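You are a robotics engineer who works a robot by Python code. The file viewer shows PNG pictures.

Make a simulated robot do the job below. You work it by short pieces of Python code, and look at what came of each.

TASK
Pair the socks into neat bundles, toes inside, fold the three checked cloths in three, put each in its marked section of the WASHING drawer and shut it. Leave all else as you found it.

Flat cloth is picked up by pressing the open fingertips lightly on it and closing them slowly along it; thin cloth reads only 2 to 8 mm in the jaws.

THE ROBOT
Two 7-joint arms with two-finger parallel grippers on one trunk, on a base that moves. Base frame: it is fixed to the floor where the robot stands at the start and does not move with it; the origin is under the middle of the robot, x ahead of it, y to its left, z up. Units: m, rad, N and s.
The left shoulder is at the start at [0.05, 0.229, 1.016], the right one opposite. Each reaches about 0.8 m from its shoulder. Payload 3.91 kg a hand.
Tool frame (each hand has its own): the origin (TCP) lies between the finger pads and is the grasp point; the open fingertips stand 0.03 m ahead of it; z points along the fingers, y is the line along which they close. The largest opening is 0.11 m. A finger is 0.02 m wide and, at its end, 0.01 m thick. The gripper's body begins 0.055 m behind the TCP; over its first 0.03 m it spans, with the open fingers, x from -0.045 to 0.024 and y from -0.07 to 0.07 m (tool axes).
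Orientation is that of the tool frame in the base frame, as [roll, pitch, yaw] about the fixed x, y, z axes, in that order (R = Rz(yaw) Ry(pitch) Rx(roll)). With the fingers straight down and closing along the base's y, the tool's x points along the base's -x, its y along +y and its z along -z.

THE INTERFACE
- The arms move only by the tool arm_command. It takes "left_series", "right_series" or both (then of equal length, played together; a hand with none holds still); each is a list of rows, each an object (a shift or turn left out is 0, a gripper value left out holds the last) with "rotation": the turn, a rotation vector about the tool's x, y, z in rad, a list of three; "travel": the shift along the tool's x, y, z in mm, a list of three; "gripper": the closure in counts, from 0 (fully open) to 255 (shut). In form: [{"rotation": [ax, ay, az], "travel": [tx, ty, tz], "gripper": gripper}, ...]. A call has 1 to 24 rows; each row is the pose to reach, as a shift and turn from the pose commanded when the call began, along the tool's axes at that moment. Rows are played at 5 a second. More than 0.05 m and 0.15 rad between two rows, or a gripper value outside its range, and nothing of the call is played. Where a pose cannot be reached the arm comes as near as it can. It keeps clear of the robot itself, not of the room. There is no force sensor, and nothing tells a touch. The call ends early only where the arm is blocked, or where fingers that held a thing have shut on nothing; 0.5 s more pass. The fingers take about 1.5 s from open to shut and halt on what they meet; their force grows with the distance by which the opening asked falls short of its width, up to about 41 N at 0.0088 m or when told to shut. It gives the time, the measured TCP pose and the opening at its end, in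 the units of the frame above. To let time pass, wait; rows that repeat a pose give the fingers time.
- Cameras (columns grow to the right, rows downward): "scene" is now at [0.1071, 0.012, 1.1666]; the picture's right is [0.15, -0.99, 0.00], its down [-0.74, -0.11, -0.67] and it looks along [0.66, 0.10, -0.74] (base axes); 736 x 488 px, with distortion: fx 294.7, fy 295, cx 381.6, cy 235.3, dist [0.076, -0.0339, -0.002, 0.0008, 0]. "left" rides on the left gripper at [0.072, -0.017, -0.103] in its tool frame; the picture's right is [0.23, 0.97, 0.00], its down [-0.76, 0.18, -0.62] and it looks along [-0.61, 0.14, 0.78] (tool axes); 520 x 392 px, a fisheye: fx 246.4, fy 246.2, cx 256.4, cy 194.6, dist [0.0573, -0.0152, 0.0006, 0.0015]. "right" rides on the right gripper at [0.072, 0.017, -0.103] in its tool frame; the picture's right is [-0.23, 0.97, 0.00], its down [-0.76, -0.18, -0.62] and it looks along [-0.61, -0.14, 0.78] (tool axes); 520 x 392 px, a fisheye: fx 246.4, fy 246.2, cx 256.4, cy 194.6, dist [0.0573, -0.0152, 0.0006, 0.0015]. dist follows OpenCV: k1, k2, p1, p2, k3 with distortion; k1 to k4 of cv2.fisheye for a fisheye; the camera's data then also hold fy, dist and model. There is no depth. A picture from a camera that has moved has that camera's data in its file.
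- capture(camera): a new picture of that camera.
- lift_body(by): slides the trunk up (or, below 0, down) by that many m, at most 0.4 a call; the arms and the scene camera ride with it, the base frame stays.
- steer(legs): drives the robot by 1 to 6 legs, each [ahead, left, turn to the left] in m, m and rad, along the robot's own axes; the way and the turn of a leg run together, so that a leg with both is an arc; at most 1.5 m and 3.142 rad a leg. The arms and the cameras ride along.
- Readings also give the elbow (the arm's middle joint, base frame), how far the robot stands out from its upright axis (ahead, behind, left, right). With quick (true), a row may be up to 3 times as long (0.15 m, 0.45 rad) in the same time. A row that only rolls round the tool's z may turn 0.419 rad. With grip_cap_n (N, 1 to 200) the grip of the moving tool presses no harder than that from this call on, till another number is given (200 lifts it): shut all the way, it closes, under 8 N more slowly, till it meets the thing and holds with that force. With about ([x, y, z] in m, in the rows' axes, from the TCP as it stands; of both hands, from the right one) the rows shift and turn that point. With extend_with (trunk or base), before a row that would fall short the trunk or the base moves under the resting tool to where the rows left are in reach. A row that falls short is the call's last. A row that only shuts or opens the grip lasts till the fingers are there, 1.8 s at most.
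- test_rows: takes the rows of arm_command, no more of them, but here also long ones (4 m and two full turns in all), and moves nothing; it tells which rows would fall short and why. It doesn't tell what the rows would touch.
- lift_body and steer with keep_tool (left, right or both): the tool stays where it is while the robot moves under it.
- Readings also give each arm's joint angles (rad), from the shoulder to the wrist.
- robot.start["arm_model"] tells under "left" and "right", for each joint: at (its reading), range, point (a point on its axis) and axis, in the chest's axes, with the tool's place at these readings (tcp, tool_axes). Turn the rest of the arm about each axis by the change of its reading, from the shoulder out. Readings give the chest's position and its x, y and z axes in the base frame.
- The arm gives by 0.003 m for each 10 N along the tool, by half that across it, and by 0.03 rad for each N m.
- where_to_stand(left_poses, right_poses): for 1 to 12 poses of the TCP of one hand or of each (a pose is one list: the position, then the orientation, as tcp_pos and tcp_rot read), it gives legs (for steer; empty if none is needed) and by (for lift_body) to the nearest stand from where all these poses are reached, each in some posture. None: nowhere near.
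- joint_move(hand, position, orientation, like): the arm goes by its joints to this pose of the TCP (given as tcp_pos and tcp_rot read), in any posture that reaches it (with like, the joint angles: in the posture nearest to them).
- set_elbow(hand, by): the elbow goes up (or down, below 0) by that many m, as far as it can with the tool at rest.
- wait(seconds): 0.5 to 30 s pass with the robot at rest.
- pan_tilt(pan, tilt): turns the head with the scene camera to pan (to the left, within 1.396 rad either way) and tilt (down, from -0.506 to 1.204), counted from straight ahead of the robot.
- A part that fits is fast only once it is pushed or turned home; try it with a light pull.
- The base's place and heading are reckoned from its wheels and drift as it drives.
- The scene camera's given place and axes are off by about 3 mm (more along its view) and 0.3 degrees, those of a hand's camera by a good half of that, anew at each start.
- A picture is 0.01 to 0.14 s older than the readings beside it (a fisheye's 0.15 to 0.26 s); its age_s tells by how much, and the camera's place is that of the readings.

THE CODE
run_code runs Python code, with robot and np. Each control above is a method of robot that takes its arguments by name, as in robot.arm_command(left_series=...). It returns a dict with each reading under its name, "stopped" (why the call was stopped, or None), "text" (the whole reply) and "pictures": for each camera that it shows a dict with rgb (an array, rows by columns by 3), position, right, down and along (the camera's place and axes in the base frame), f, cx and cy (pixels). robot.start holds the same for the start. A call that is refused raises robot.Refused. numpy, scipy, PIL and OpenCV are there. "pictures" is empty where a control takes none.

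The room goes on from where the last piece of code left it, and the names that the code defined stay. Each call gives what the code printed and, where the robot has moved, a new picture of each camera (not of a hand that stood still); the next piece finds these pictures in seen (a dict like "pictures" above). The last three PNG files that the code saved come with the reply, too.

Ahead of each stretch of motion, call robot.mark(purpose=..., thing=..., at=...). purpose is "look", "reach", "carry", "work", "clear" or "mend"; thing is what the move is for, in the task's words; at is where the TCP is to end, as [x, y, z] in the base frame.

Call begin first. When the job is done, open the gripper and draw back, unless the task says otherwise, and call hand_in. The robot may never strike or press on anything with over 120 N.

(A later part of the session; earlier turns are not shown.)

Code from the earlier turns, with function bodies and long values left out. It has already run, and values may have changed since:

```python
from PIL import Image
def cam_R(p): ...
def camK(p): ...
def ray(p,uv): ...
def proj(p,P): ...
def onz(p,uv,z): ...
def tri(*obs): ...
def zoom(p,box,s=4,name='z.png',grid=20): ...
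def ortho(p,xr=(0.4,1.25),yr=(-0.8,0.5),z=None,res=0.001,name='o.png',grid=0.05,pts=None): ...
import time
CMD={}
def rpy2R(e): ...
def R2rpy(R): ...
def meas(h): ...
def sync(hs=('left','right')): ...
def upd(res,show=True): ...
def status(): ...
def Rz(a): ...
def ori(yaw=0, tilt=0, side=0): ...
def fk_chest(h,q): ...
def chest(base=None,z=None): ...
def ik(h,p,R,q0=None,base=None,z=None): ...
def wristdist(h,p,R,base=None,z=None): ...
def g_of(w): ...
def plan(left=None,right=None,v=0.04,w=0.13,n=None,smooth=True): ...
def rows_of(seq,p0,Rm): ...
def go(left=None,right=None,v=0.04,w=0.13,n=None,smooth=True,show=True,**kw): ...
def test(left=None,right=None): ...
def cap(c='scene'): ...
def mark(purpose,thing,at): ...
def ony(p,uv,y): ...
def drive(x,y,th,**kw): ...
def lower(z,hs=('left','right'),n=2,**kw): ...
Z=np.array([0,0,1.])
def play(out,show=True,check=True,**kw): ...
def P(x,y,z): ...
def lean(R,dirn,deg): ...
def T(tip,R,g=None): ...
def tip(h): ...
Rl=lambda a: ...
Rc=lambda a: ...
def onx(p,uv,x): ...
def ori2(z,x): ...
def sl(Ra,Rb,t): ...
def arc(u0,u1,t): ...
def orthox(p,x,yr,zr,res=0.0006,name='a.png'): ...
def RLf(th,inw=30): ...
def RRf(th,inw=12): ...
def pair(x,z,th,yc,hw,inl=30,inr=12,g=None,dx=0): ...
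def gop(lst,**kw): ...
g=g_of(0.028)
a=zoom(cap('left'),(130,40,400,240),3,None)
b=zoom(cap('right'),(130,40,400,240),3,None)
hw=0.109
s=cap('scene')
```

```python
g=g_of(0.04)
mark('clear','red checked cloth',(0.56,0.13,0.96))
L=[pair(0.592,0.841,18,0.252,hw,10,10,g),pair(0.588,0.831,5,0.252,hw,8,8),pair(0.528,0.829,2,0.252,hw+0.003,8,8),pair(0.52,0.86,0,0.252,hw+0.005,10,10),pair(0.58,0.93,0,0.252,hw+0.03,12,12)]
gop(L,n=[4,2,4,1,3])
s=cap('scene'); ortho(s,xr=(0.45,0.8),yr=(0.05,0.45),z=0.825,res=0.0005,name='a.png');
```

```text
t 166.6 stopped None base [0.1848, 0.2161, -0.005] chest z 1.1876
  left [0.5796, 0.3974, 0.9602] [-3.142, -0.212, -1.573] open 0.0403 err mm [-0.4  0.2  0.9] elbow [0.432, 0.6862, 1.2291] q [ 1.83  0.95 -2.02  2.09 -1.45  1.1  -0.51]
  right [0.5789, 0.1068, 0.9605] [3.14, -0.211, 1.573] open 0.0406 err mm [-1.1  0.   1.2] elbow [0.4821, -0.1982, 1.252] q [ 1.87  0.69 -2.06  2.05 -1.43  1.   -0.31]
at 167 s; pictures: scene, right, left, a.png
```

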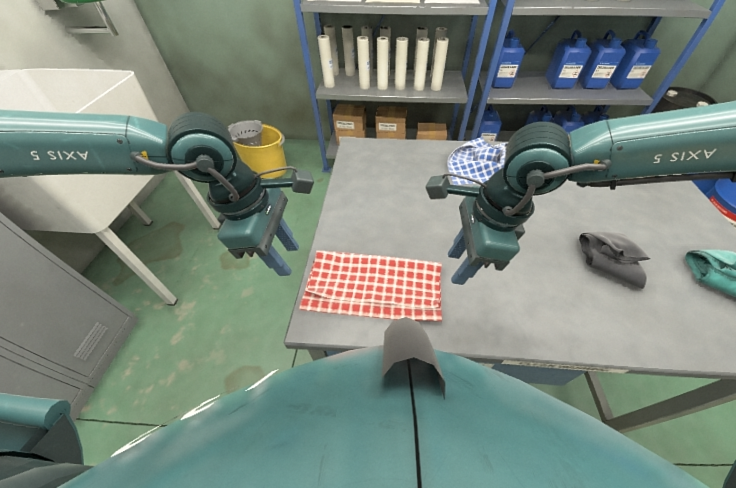

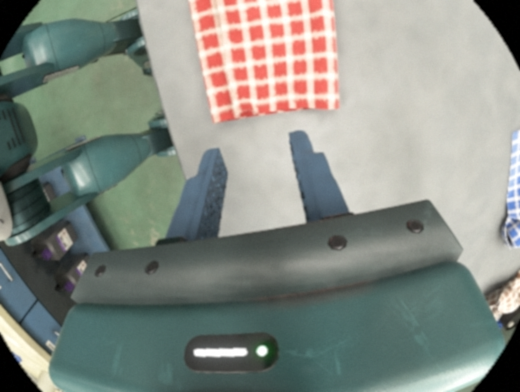

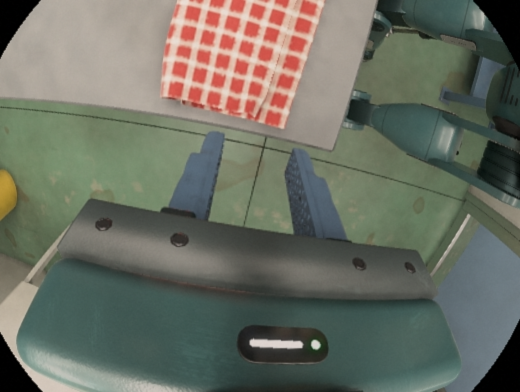

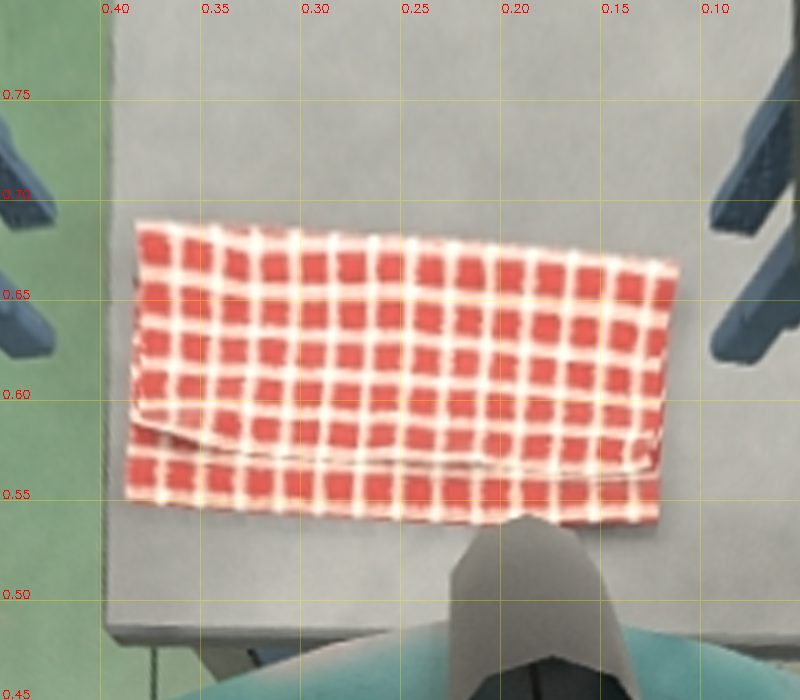

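```python
l=cap('left'); r=cap('right')
a=zoom(l,(150,0,340,140),4,None); b=zoom(r,(170,0,360,140),4,None); Image.fromarray(np.hstack([a,b])).save('a.png')
zoom(s,(290,240,455,330),8,'b.png');
```

```text
at 167 s; pictures: a.png, b.png
```

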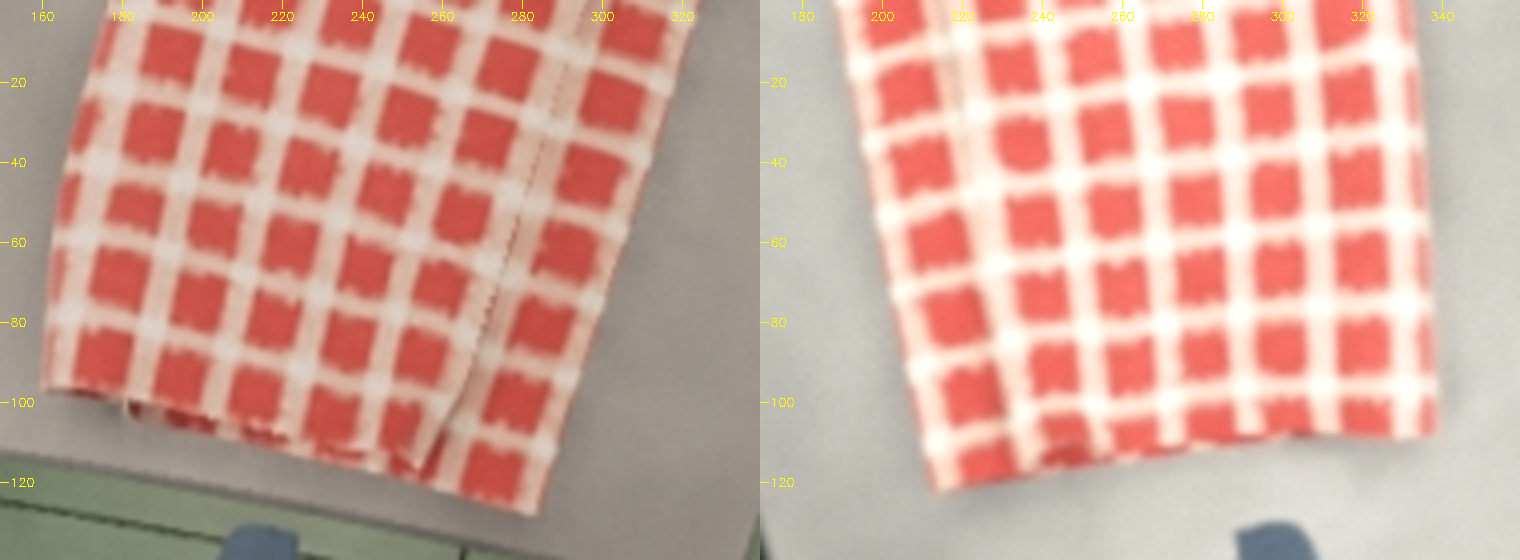

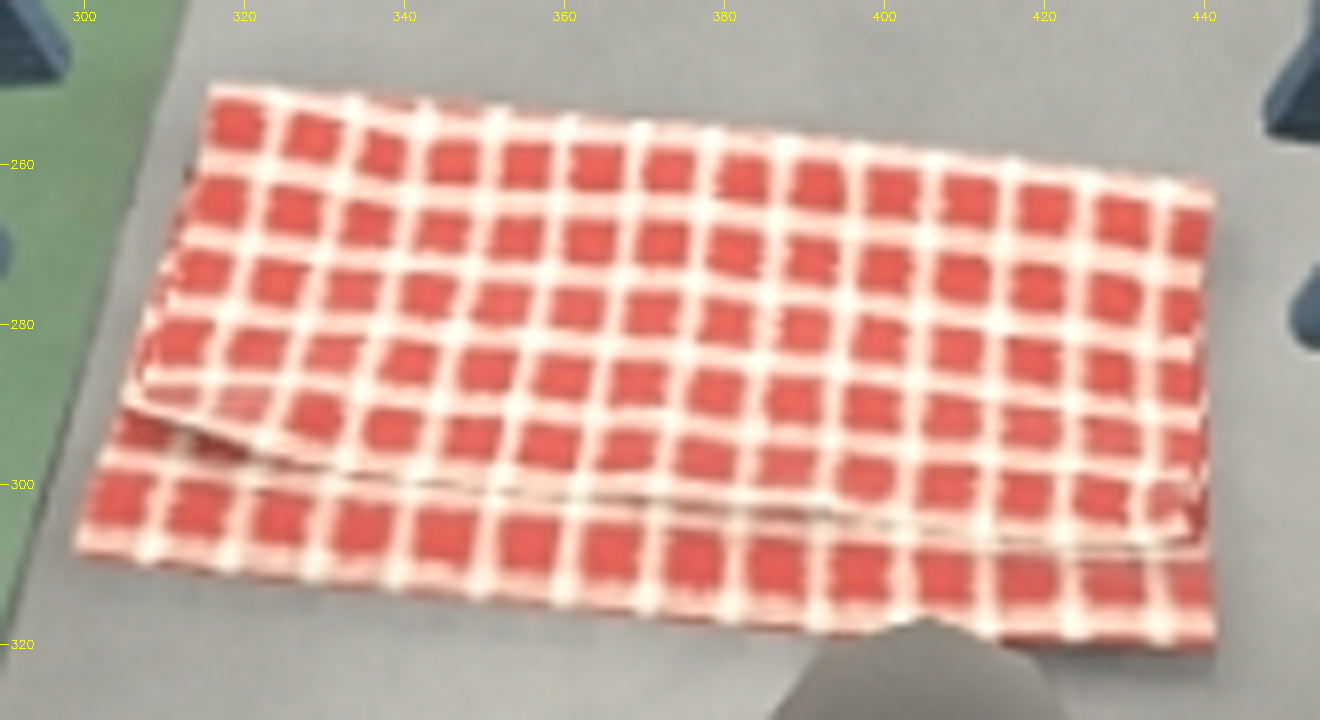

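```python
mark('reach','blue checked cloth',(0.95,0.047,0.885))
drive(0.26,-0.07,0.0)
Ra=lean(ori(190),(0.985,0.174),31); pa=P(0.968,0.046,0.82)
Lw=[T(pa+[-0.10,0.01,0.10],lean(ori(165),(1,0),22),g_of(0.03)),T(pa+[-0.005,0,0.04],Ra)]
go(Lw,None,v=[0.04,0.035],w=0.14)
l=cap('left'); ortho(l,xr=(0.88,1.1),yr=(-0.1,0.15),z=0.82,res=0.0004,name='a.png',pts=[pa]);
```

```text
t 169.8 stopped None base [0.2629, -0.0695, 0.004] chest z 1.1877
  left [0.6519, 0.1159, 0.9597] [-3.14, -0.211, -1.569] open 0.0403 err mm [0. 0. 0.] elbow [0.5031, 0.4039, 1.229] q [ 1.83  0.95 -2.02  2.09 -1.45  1.1  -0.51]
  right [0.6522, -0.1745, 0.9605] [3.14, -0.211, 1.574] open 0.0406 err mm [0. 0. 0.] elbow [0.556, -0.4788, 1.252] q [ 1.87  0.69 -2.06  2.05 -1.43  1.   -0.31]
t 173.3 stopped None base [0.263, -0.0697, 0.004] chest z 1.1875
  left [0.9471, 0.0434, 0.8853] [-3.138, -0.541, 0.175] open 0.0314 err mm [-0.7  0.1 -0.4] elbow [0.6209, 0.188, 1.155] q [ 1.49  0.14 -2.    0.86 -1.86  0.89  1.13]
  right [0.6524, -0.1748, 0.9604] [3.14, -0.211, 1.576] open 0.0406 err mm [ 0.2 -0.3 -0.1] elbow [0.557, -0.479, 1.2521] q [ 1.87  0.69 -2.06  2.05 -1.43  1.   -0.31]
at 173 s; pictures: scene, right, left, a.png
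```

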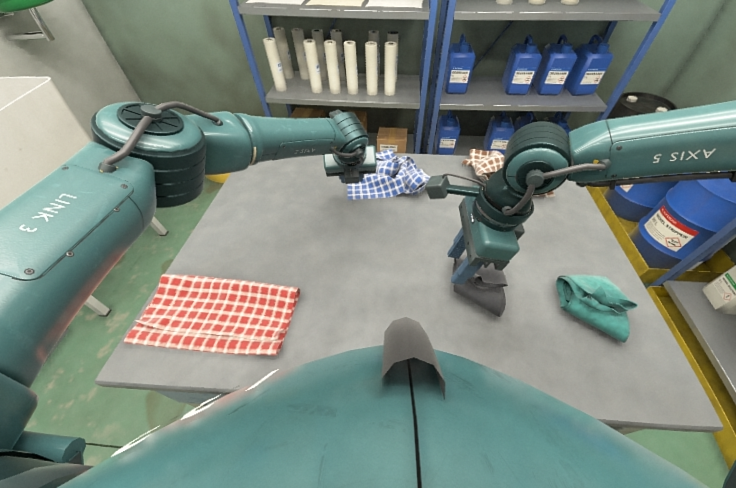

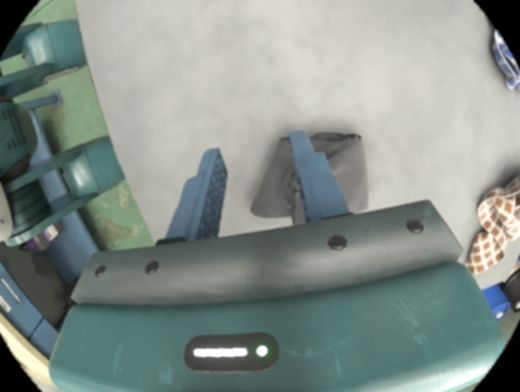

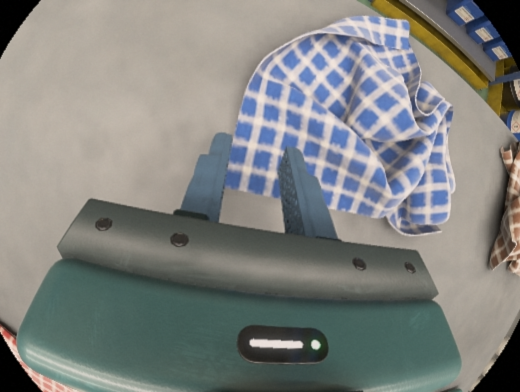

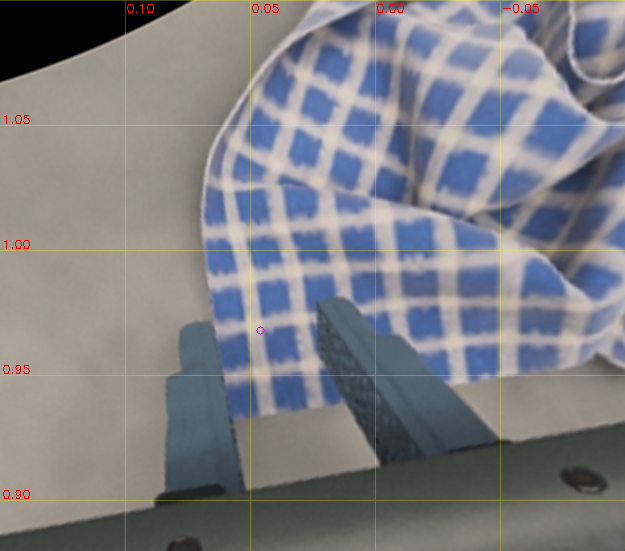

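```python
s=cap('scene'); print(onz(s,[(347,198.5)],0.82).round(3), tri((s,(347,198.5)),(l,(225,187))))
pa=P(0.960,0.040,0.8198)
go([T(pa,Ra)],None,v=0.013)
mark('work','blue checked cloth',CMD['left'][0])
go([T(pa+[0.001,-0.008,0],Ra,255)],None,n=[5])
zoom(cap('left'),(130,40,400,240),4,'a.png');
```

```text
[[0.937 0.055 0.82 ]] (array([0.9328, 0.0555, 0.8236]), [0.001, 0.001])
t 174.7 stopped None base [0.263, -0.0697, 0.004] chest z 1.1876
  left [0.9449, 0.0363, 0.8472] [-3.14, -0.544, 0.174] open 0.0284 err mm [ 0.1 -1.   1.7] elbow [0.618, 0.1713, 1.129] q [ 1.41  0.09 -2.    0.76 -1.89  0.84  1.13]
  right [0.6521, -0.1749, 0.9605] [3.138, -0.211, 1.576] open 0.0406 err mm [-0.1 -0.4  0. ] elbow [0.557, -0.479, 1.2521] q [ 1.87  0.69 -2.06  2.05 -1.43  1.   -0.31]
t 176.1 stopped None base [0.263, -0.0697, 0.004] chest z 1.1875
  left [0.9459, 0.0294, 0.8472] [-3.14, -0.548, 0.173] open 0.0023 err mm [0.1 0.1 1.7] elbow [0.618, 0.1639, 1.1271] q [ 1.4   0.06 -2.    0.73 -1.89  0.84  1.13]
  right [0.652, -0.1749, 0.9606] [3.14, -0.211, 1.576] open 0.0406 err mm [-0.2 -0.4  0.1] elbow [0.557, -0.479, 1.2521] q [ 1.87  0.69 -2.06  2.05 -1.43  1.   -0.31]
at 176 s; pictures: scene, left, a.png
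```

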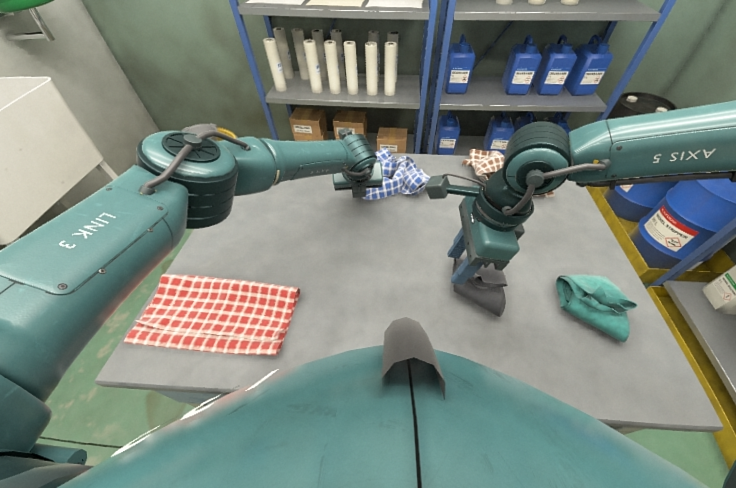

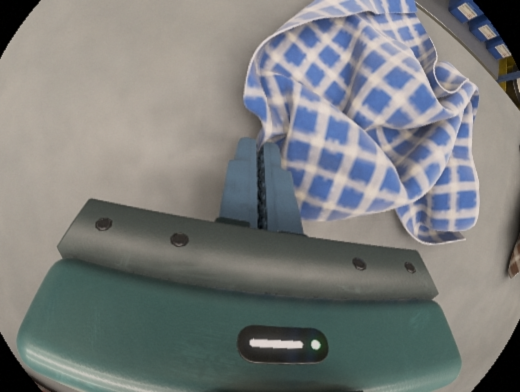

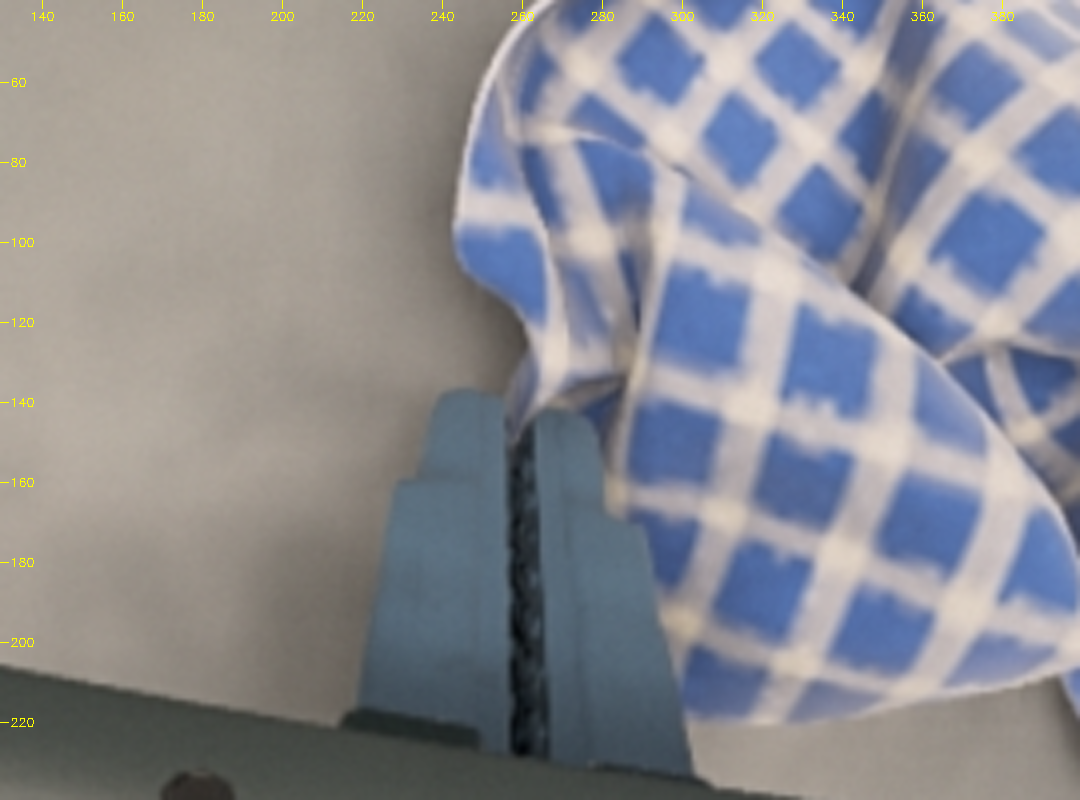

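```python
Lw=[T((0.955,0.03,0.92),lean(ori(180),(1,0),31)),T((0.86,0.04,1.11),lean(ori(150),(0.8,-0.6),25)),T((0.72,0.06,1.275),lean(ori(115),(0.3,-0.95),22))]
Rw=[T((0.655,-0.18,0.97),lean(ori(-90),(0,1),28)),T((0.66,-0.17,1.03),lean(ori(-90),(0,1),55)),T((0.66,-0.15,1.08),lean(ori(-90),(0,1),80),g_of(0.045))]
mark('carry','blue checked cloth',Lw[-1][0])
go(Lw,Rw,v=0.04)
upd(robot.pan_tilt(pan=0.15,tilt=0.8),False)
time.sleep(2.0)
l=cap('left'); r=cap('right'); s=cap('scene')
zoom(s,(240,0,500,300),4,'a.png'); zoom(r,(140,0,400,240),4,'b.png');
```

```text
t 179.7 stopped None base [0.263, -0.0697, 0.004] chest z 1.1885
  left [0.7165, 0.0709, 1.3034] [3.091, -0.379, -1.122] open 0.0023 err mm [-0.1  0.2  0.6] elbow [0.526, 0.3368, 1.33] q [ 2.15  0.66 -1.45  1.46 -1.    1.7  -0.16]
  right [0.6602, -0.18, 1.0855] [-3.133, -1.396, 1.562] open 0.0436 err mm [ 0.2 -0.5  0.3] elbow [0.4469, -0.5752, 1.158] q [ 1.34  1.18 -1.54  2.01 -0.28  0.72 -1.56]
at 183 s; pictures: scene, right, left, a.png, b.png
```

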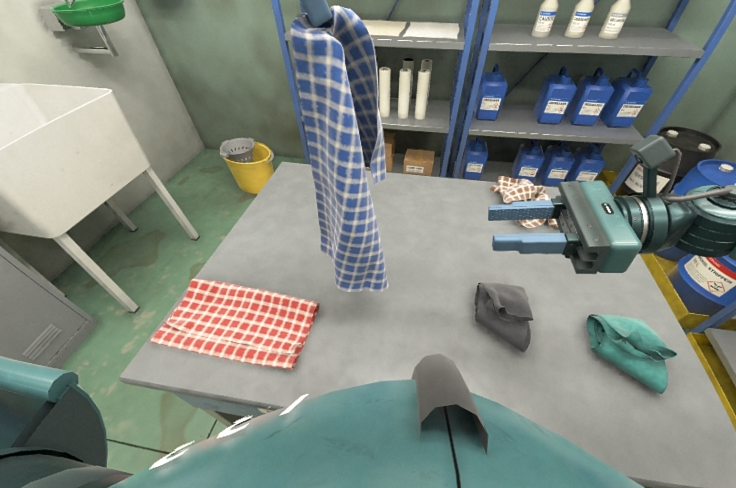

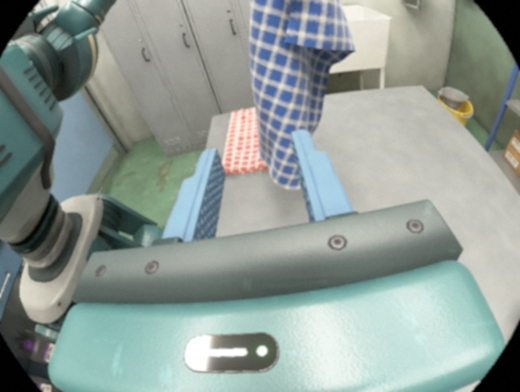

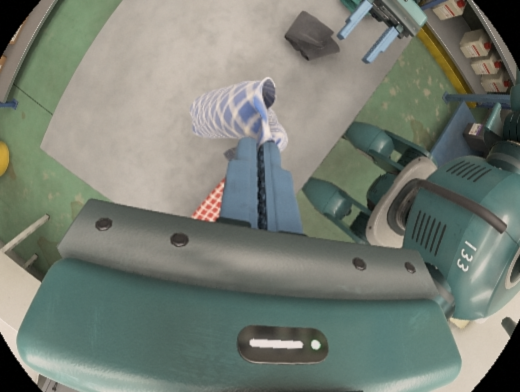

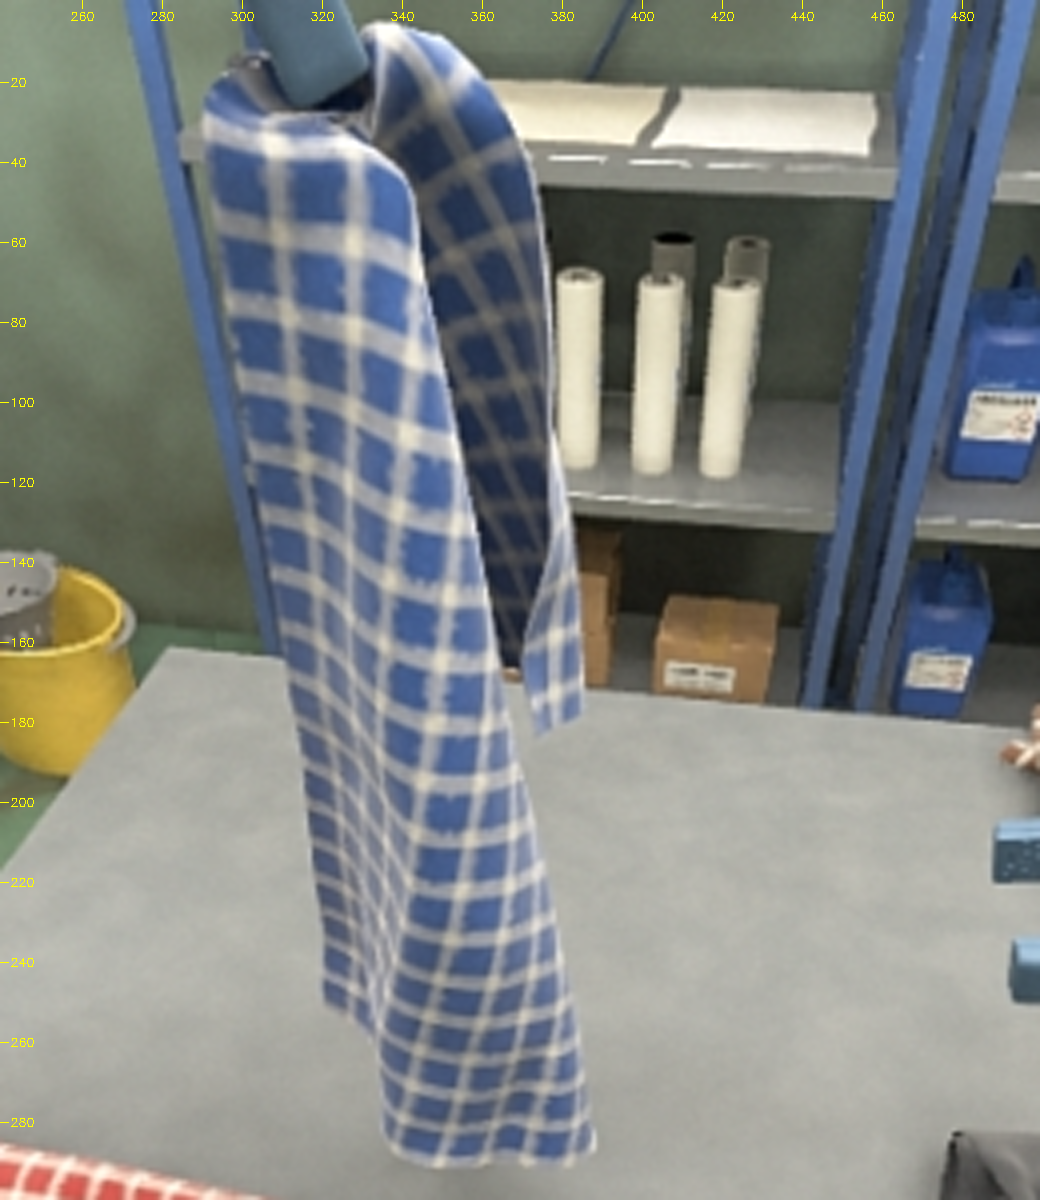

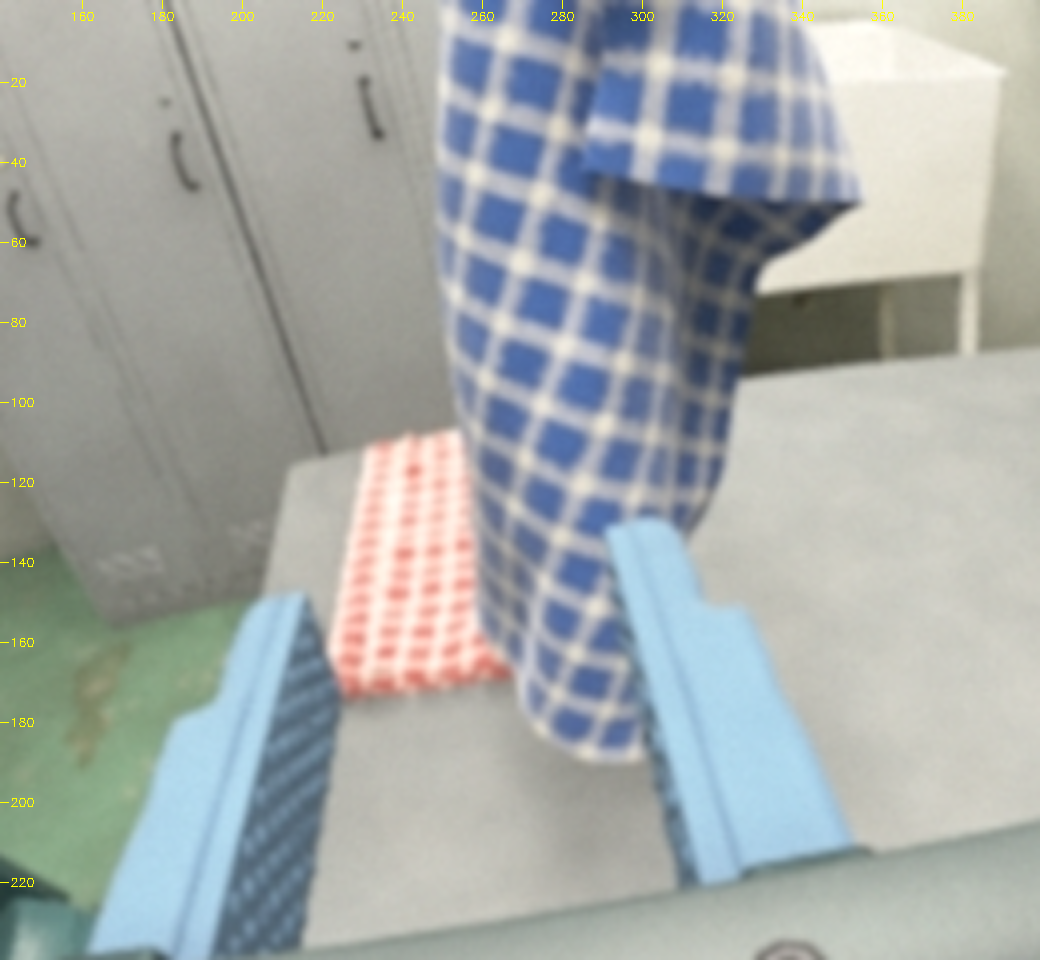

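```python
print('B',tri((s,(373,184)),(r,(285.5,42))))
print('fold',[tri((s,q),(r,(354,50))) for q in [(384,178),(377,165),(370,165)]])
print('mid',tri((s,(384,178)),(r,(322,47))))
zoom(l,(170,50,310,170),7,'a.png'); zoom(s,(340,110,410,200),10,'b.png')
Bq=tri((s,(373,184)),(r,(285.5,42)))[0]; print(proj(l,Bq))
```

```text
B (array([0.7023, 0.0064, 1.1005]), [0.0008, 0.0008])
fold [(array([7.7170e-01, 9.0000e-04, 1.0738e+00]), [0.0096, 0.0096]), (array([0.782 , 0.014 , 1.0779]), [0.0006, 0.0006]), (array([0.7866, 0.0265, 1.0737]), [0.0007, 0.0007])]
mid (array([ 0.7379, -0.0037,  1.0892]), [0.0028, 0.0028])
[[274.19096655 109.56831962]]
at 183 s; pictures: a.png, b.png
```

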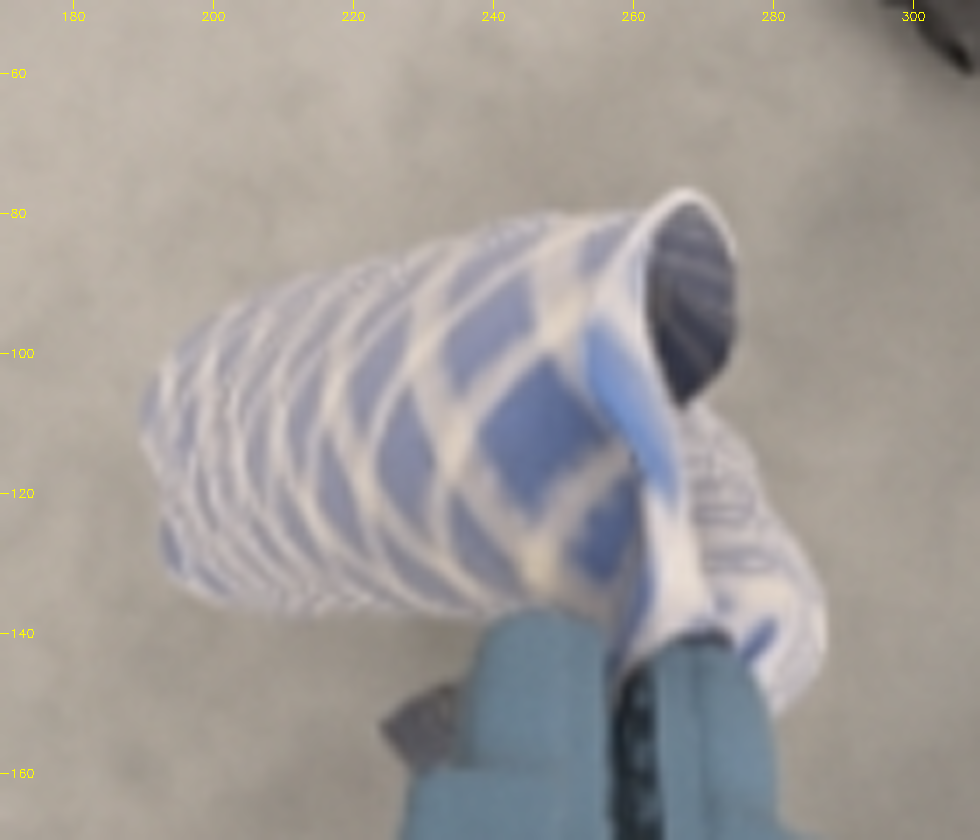

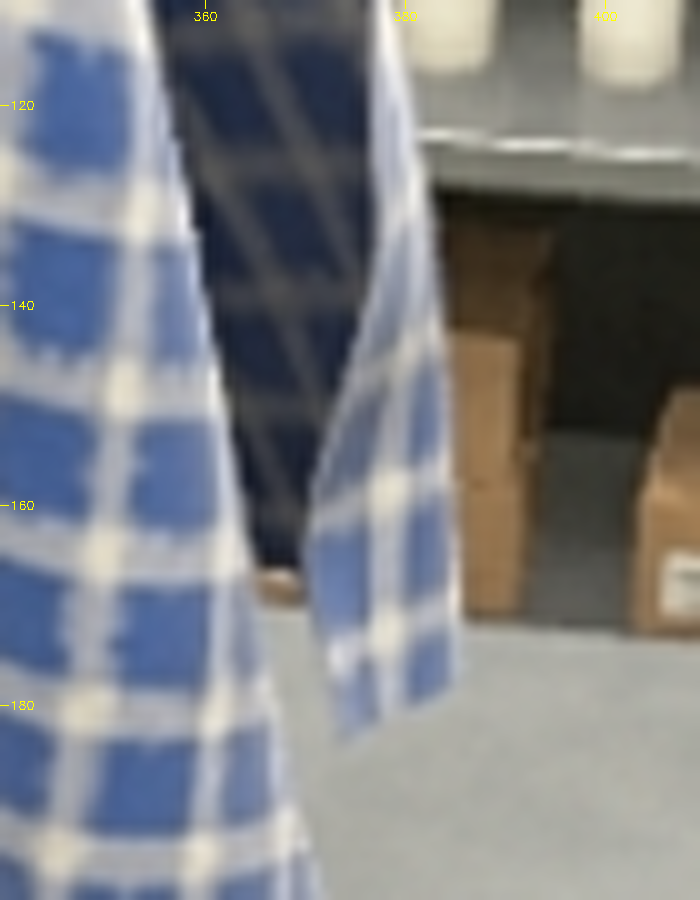

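```python
B=Bq; fd=P(0.8,0.6,0); rt=P(0.6,-0.8,0); Rg=ori2(fd+[0,0,-0.1],Z)
c=B+0.015*rt+0.010*Z
Rw=[T(c-0.085*fd+0.012*rt+0.004*Z,ori2(P(0.5,0.87,-0.13),Z),g_of(0.046)),T(c-0.03*fd+0.003*Z,Rg)]
mark('reach','blue checked cloth, second corner',T(c+0.025*fd,Rg)[0])
go(None,Rw,v=[0.035,0.022])
time.sleep(1.0)
l=cap('left'); r=cap('right'); s=cap('scene')
zoom(s,(320,120,450,240),7,'b.png'); zoom(r,(150,30,380,220),5,'c.png');
```

```text
t 185.2 stopped None base [0.263, -0.0697, 0.004] chest z 1.1884
  left [0.7168, 0.0707, 1.3031] [3.091, -0.379, -1.127] open 0.0023 err mm [ 0.2 -0.   0.3] elbow [0.5271, 0.3372, 1.329] q [ 2.14  0.66 -1.45  1.46 -1.    1.7  -0.16]
  right [0.6634, -0.0414, 1.1163] [-3.131, -1.468, 0.634] open 0.0465 err mm [-0.   0.1 -0.2] elbow [0.591, -0.4331, 1.218] q [ 1.7   0.52 -1.92  2.43 -0.12 -1.25 -1.32]
at 185 s; pictures: scene, right, b.png, c.png
```

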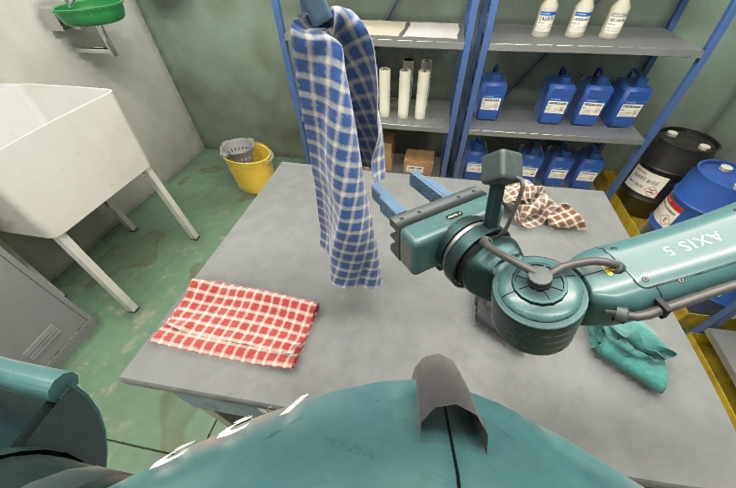

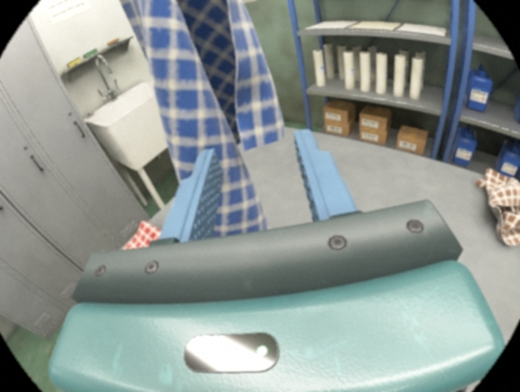

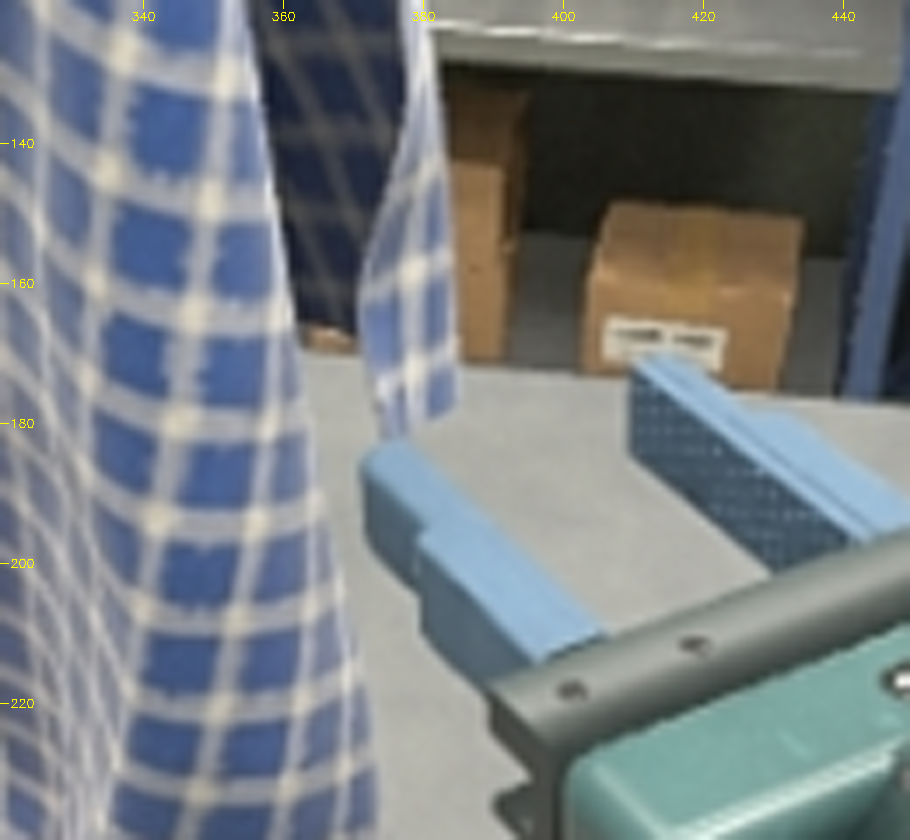

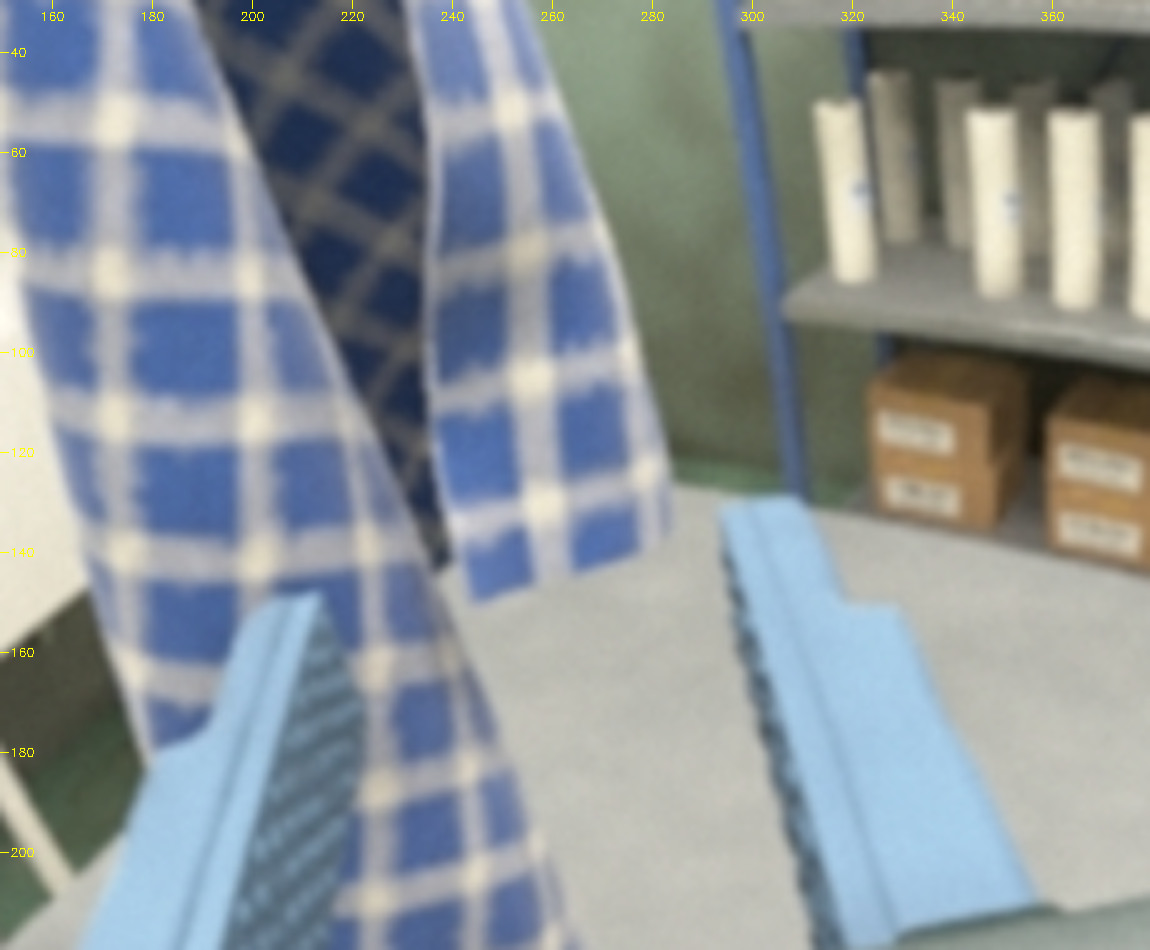

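```python
B2,e=tri((s,(373,184)),(r,(243.5,150.5))); print(B2,e,proj(r,B))
tp=tip('right'); Rm=CMD['right'][1]
def loc(Pw): return ((np.array(Pw)-tp)@Rm*1000).round(1)
print('B in hand axes (up, right, ahead)',loc(B), 'mid',loc((0.7379,-0.0037,1.0892)))
for uv in [(243.5,150.5),(238,125),(284,135),(213,95),(222,115),(232,135),(240,152)]:
    d=ray(r,uv)[0]; out=[]
    for dep in(0.03,0.055):
        t=(dep-(r['position']-tp)@Rm[:,2])/(d@Rm[:,2]); out.append(loc(r['position']+t*d))
    print(uv,out)
```

```text
[0.706  0.0072 1.0963] [0.0003, 0.0003] [[239.9070163  148.67351614]]
B in hand axes (up, right, ahead) [-10.  -15.   31.1] mid [-19.   14.4  54.6]
(243.5, 150.5) [array([-11.5, -12.6,  30. ]), array([-24.4, -17.2,  55. ])]
(238, 125) [array([  9.3, -11.1,  30. ]), array([ -0.4, -15.4,  55. ])]
(284, 135) [array([-5.7, 19.2, 30. ]), array([-17.7,  19.4,  55. ])]
(213, 95) [array([ 34.8, -21.5,  30. ]), array([ 29. , -27.5,  55. ])]
(222, 115) [array([ 19.4, -19.8,  30. ]), array([ 11.2, -25.6,  55. ])]
(232, 135) [array([  2.8, -17.4,  30. ]), array([ -7.9, -22.7,  55. ])]
(240, 152) [array([-12.1, -15.5,  30. ]), array([-25.1, -20.5,  55. ])]
at 185 s; pictures: none, as the robot has not moved
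```

```python
tg=tp+Rm@P(-0.002,0.005,0.053); tm=tp+Rm@P(-0.001,0.003,0.03)
go(None,[T(tm,Rm),T(tg,Rm)],v=0.016)
zoom(cap('right'),(150,30,380,220),4,'b.png')
go(None,[(None,None,255)],n=[4])
r=cap('right'); s=cap('scene')
zoom(s,(320,120,450,240),7,'a.png'); zoom(r,(150,30,380,220),4,'c.png');
```

```text
t 186.6 stopped None base [0.263, -0.0697, 0.004] chest z 1.1884
  left [0.7169, 0.0709, 1.303] [3.091, -0.379, -1.127] open 0.0023 err mm [0.3 0.2 0.2] elbow [0.5271, 0.3372, 1.329] q [ 2.14  0.66 -1.45  1.46 -1.    1.7  -0.16]
  right [0.7085, -0.0143, 1.1097] [-3.115, -1.468, 0.62] open 0.0465 err mm [ 0.1 -0.3  0.5] elbow [0.5999, -0.4131, 1.213] q [ 1.68  0.45 -1.9   2.24 -0.11 -1.13 -1.31]
t 189.2 stopped None base [0.263, -0.0697, 0.004] chest z 1.1884
  left [0.7169, 0.0709, 1.303] [3.091, -0.379, -1.127] open 0.0023 err mm [0.3 0.2 0.2] elbow [0.5271, 0.3372, 1.329] q [ 2.14  0.66 -1.45  1.46 -1.    1.7  -0.16]
  right [0.7086, -0.0143, 1.1094] [-3.117, -1.468, 0.623] open 0.002 err mm [ 0.2 -0.3  0.2] elbow [0.5999, -0.4131, 1.213] q [ 1.68  0.45 -1.9   2.24 -0.11 -1.13 -1.31]
at 189 s; pictures: scene, right, b.png, a.png, c.png
```

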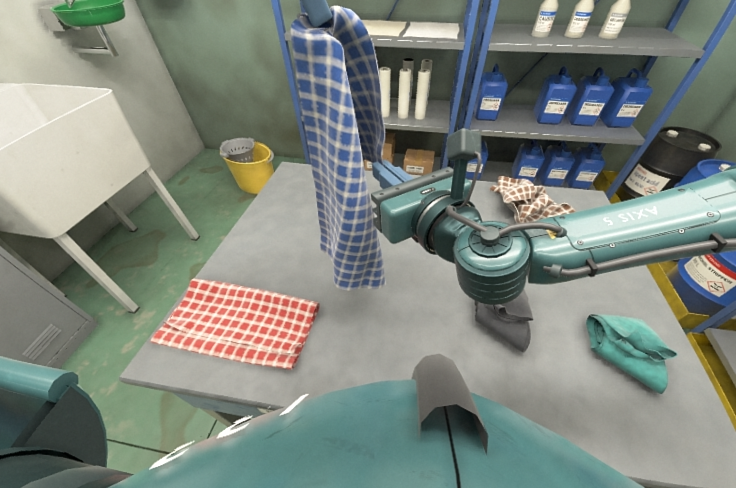

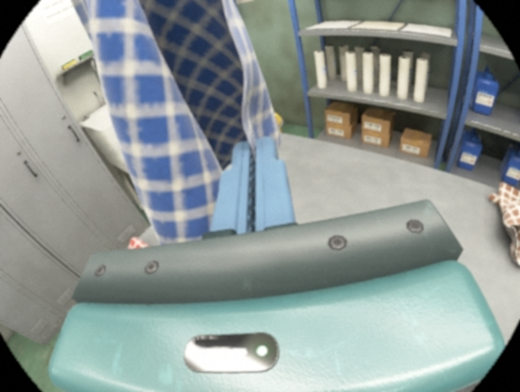

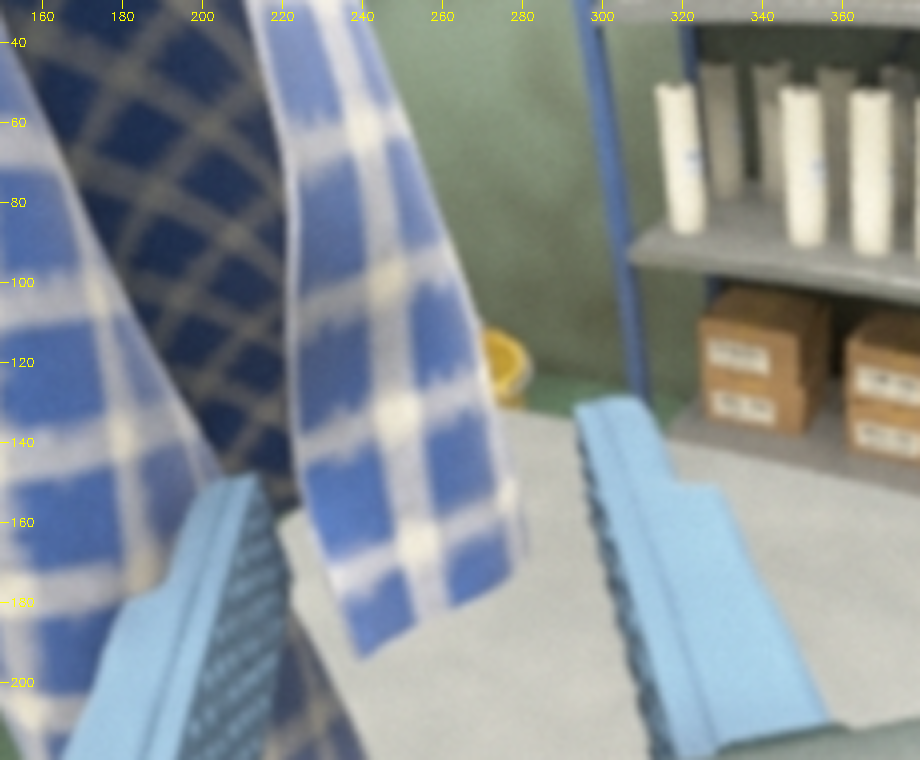

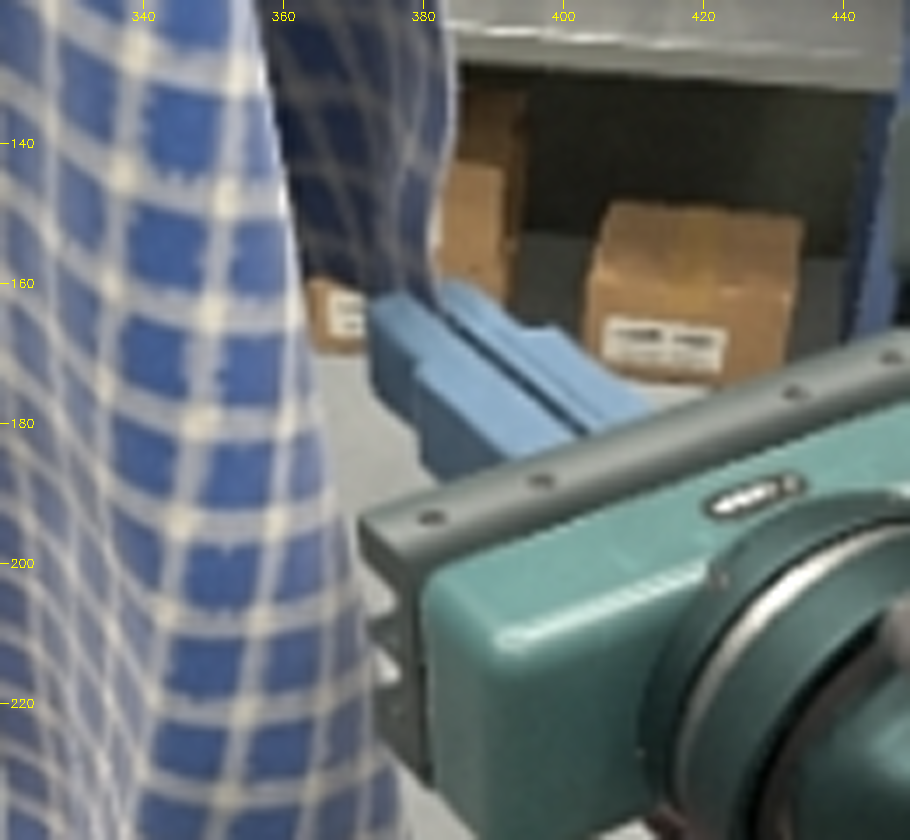

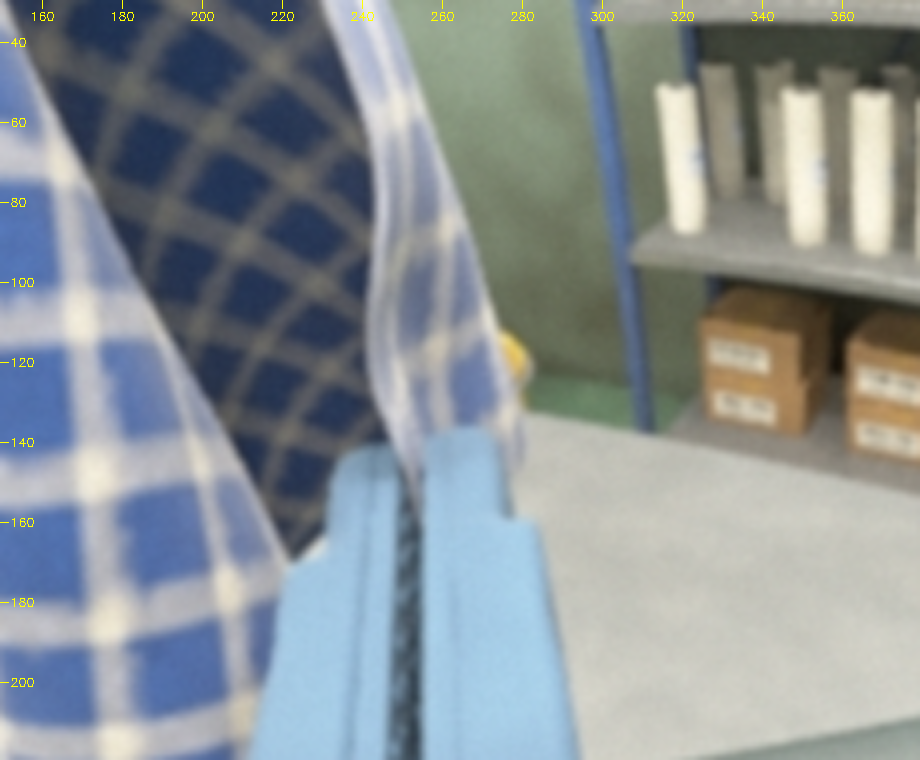

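```python
a0=tip('left'); b0=tip('right'); print(np.linalg.norm(a0-b0))
a1=P(0.72,0.06,1.255); RL0=CMD['left'][1]; RL1=RLf(10,15); RR0=CMD['right'][1]; RR1=RRf(10,15); RRm=lean(ori(-100),(0.17,1),62)
u0=(b0-a0)/np.linalg.norm(b0-a0); u1=P(0,-1,0)
Lw=[];Rw=[]
for t,rad in((0.25,0.185),(0.5,0.195),(0.75,0.205),(1,0.212)):
    a=a0+(a1-a0)*t; Lw.append(T(a,sl(RL0,RL1,t))); Rw.append(T(a+arc(u0,u1,t)*rad,sl(RR0,RRm,t*2) if t<=0.5 else sl(RRm,RR1,2*t-1)))
mark('work','blue checked cloth',Rw[-1][0])
go(Lw,Rw,v=0.03,w=0.12)
mark('carry','blue checked cloth',Rw[-1][0]+[-0.108,0.02,0])
drive(0.15,-0.05,0.0)
upd(robot.pan_tilt(pan=0.0,tilt=0.78),False)
time.sleep(1.5); s=cap('scene'); zoom(s,(200,0,580,350),3,'a.png'); ortho(s,xr=(0.42,0.9),yr=(-0.35,0.42),z=0.823,res=0.0007,name='b.png');
```

```text
0.17826357850193436
t 192.9 stopped None base [0.263, -0.0697, 0.004] chest z 1.1875
  left [0.7151, 0.0676, 1.2839] [-2.962, -0.258, -1.616] open 0.0023 err mm [ 0.1 -0.2  0.4] elbow [0.5301, 0.335, 1.3259] q [ 2.13  0.66 -1.45  1.55 -1.11  1.7  -0.57]
  right [0.7143, -0.1603, 1.2834] [2.96, -0.26, 1.614] open 0.002 err mm [-0.7 -0.5 -0.1] elbow [0.4661, -0.4159, 1.4311] q [ 2.62  0.45 -2.18  1.52 -0.61  1.32 -0.79]
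t 194.6 stopped None base [0.1506, -0.0487, -0.003] chest z 1.1874
  left [0.6033, 0.0855, 1.2836] [-2.962, -0.258, -1.618] open 0.0023 err mm [0. 0. 0.] elbow [0.4188, 0.354, 1.327] q [ 2.13  0.66 -1.45  1.55 -1.11  1.7  -0.57]
  right [0.6023, -0.1419, 1.2834] [2.96, -0.263, 1.611] open 0.002 err mm [0. 0. 0.] elbow [0.3519, -0.3972, 1.4302] q [ 2.62  0.45 -2.18  1.52 -0.61  1.32 -0.79]
at 197 s; pictures: scene, right, left, a.png, b.png
```

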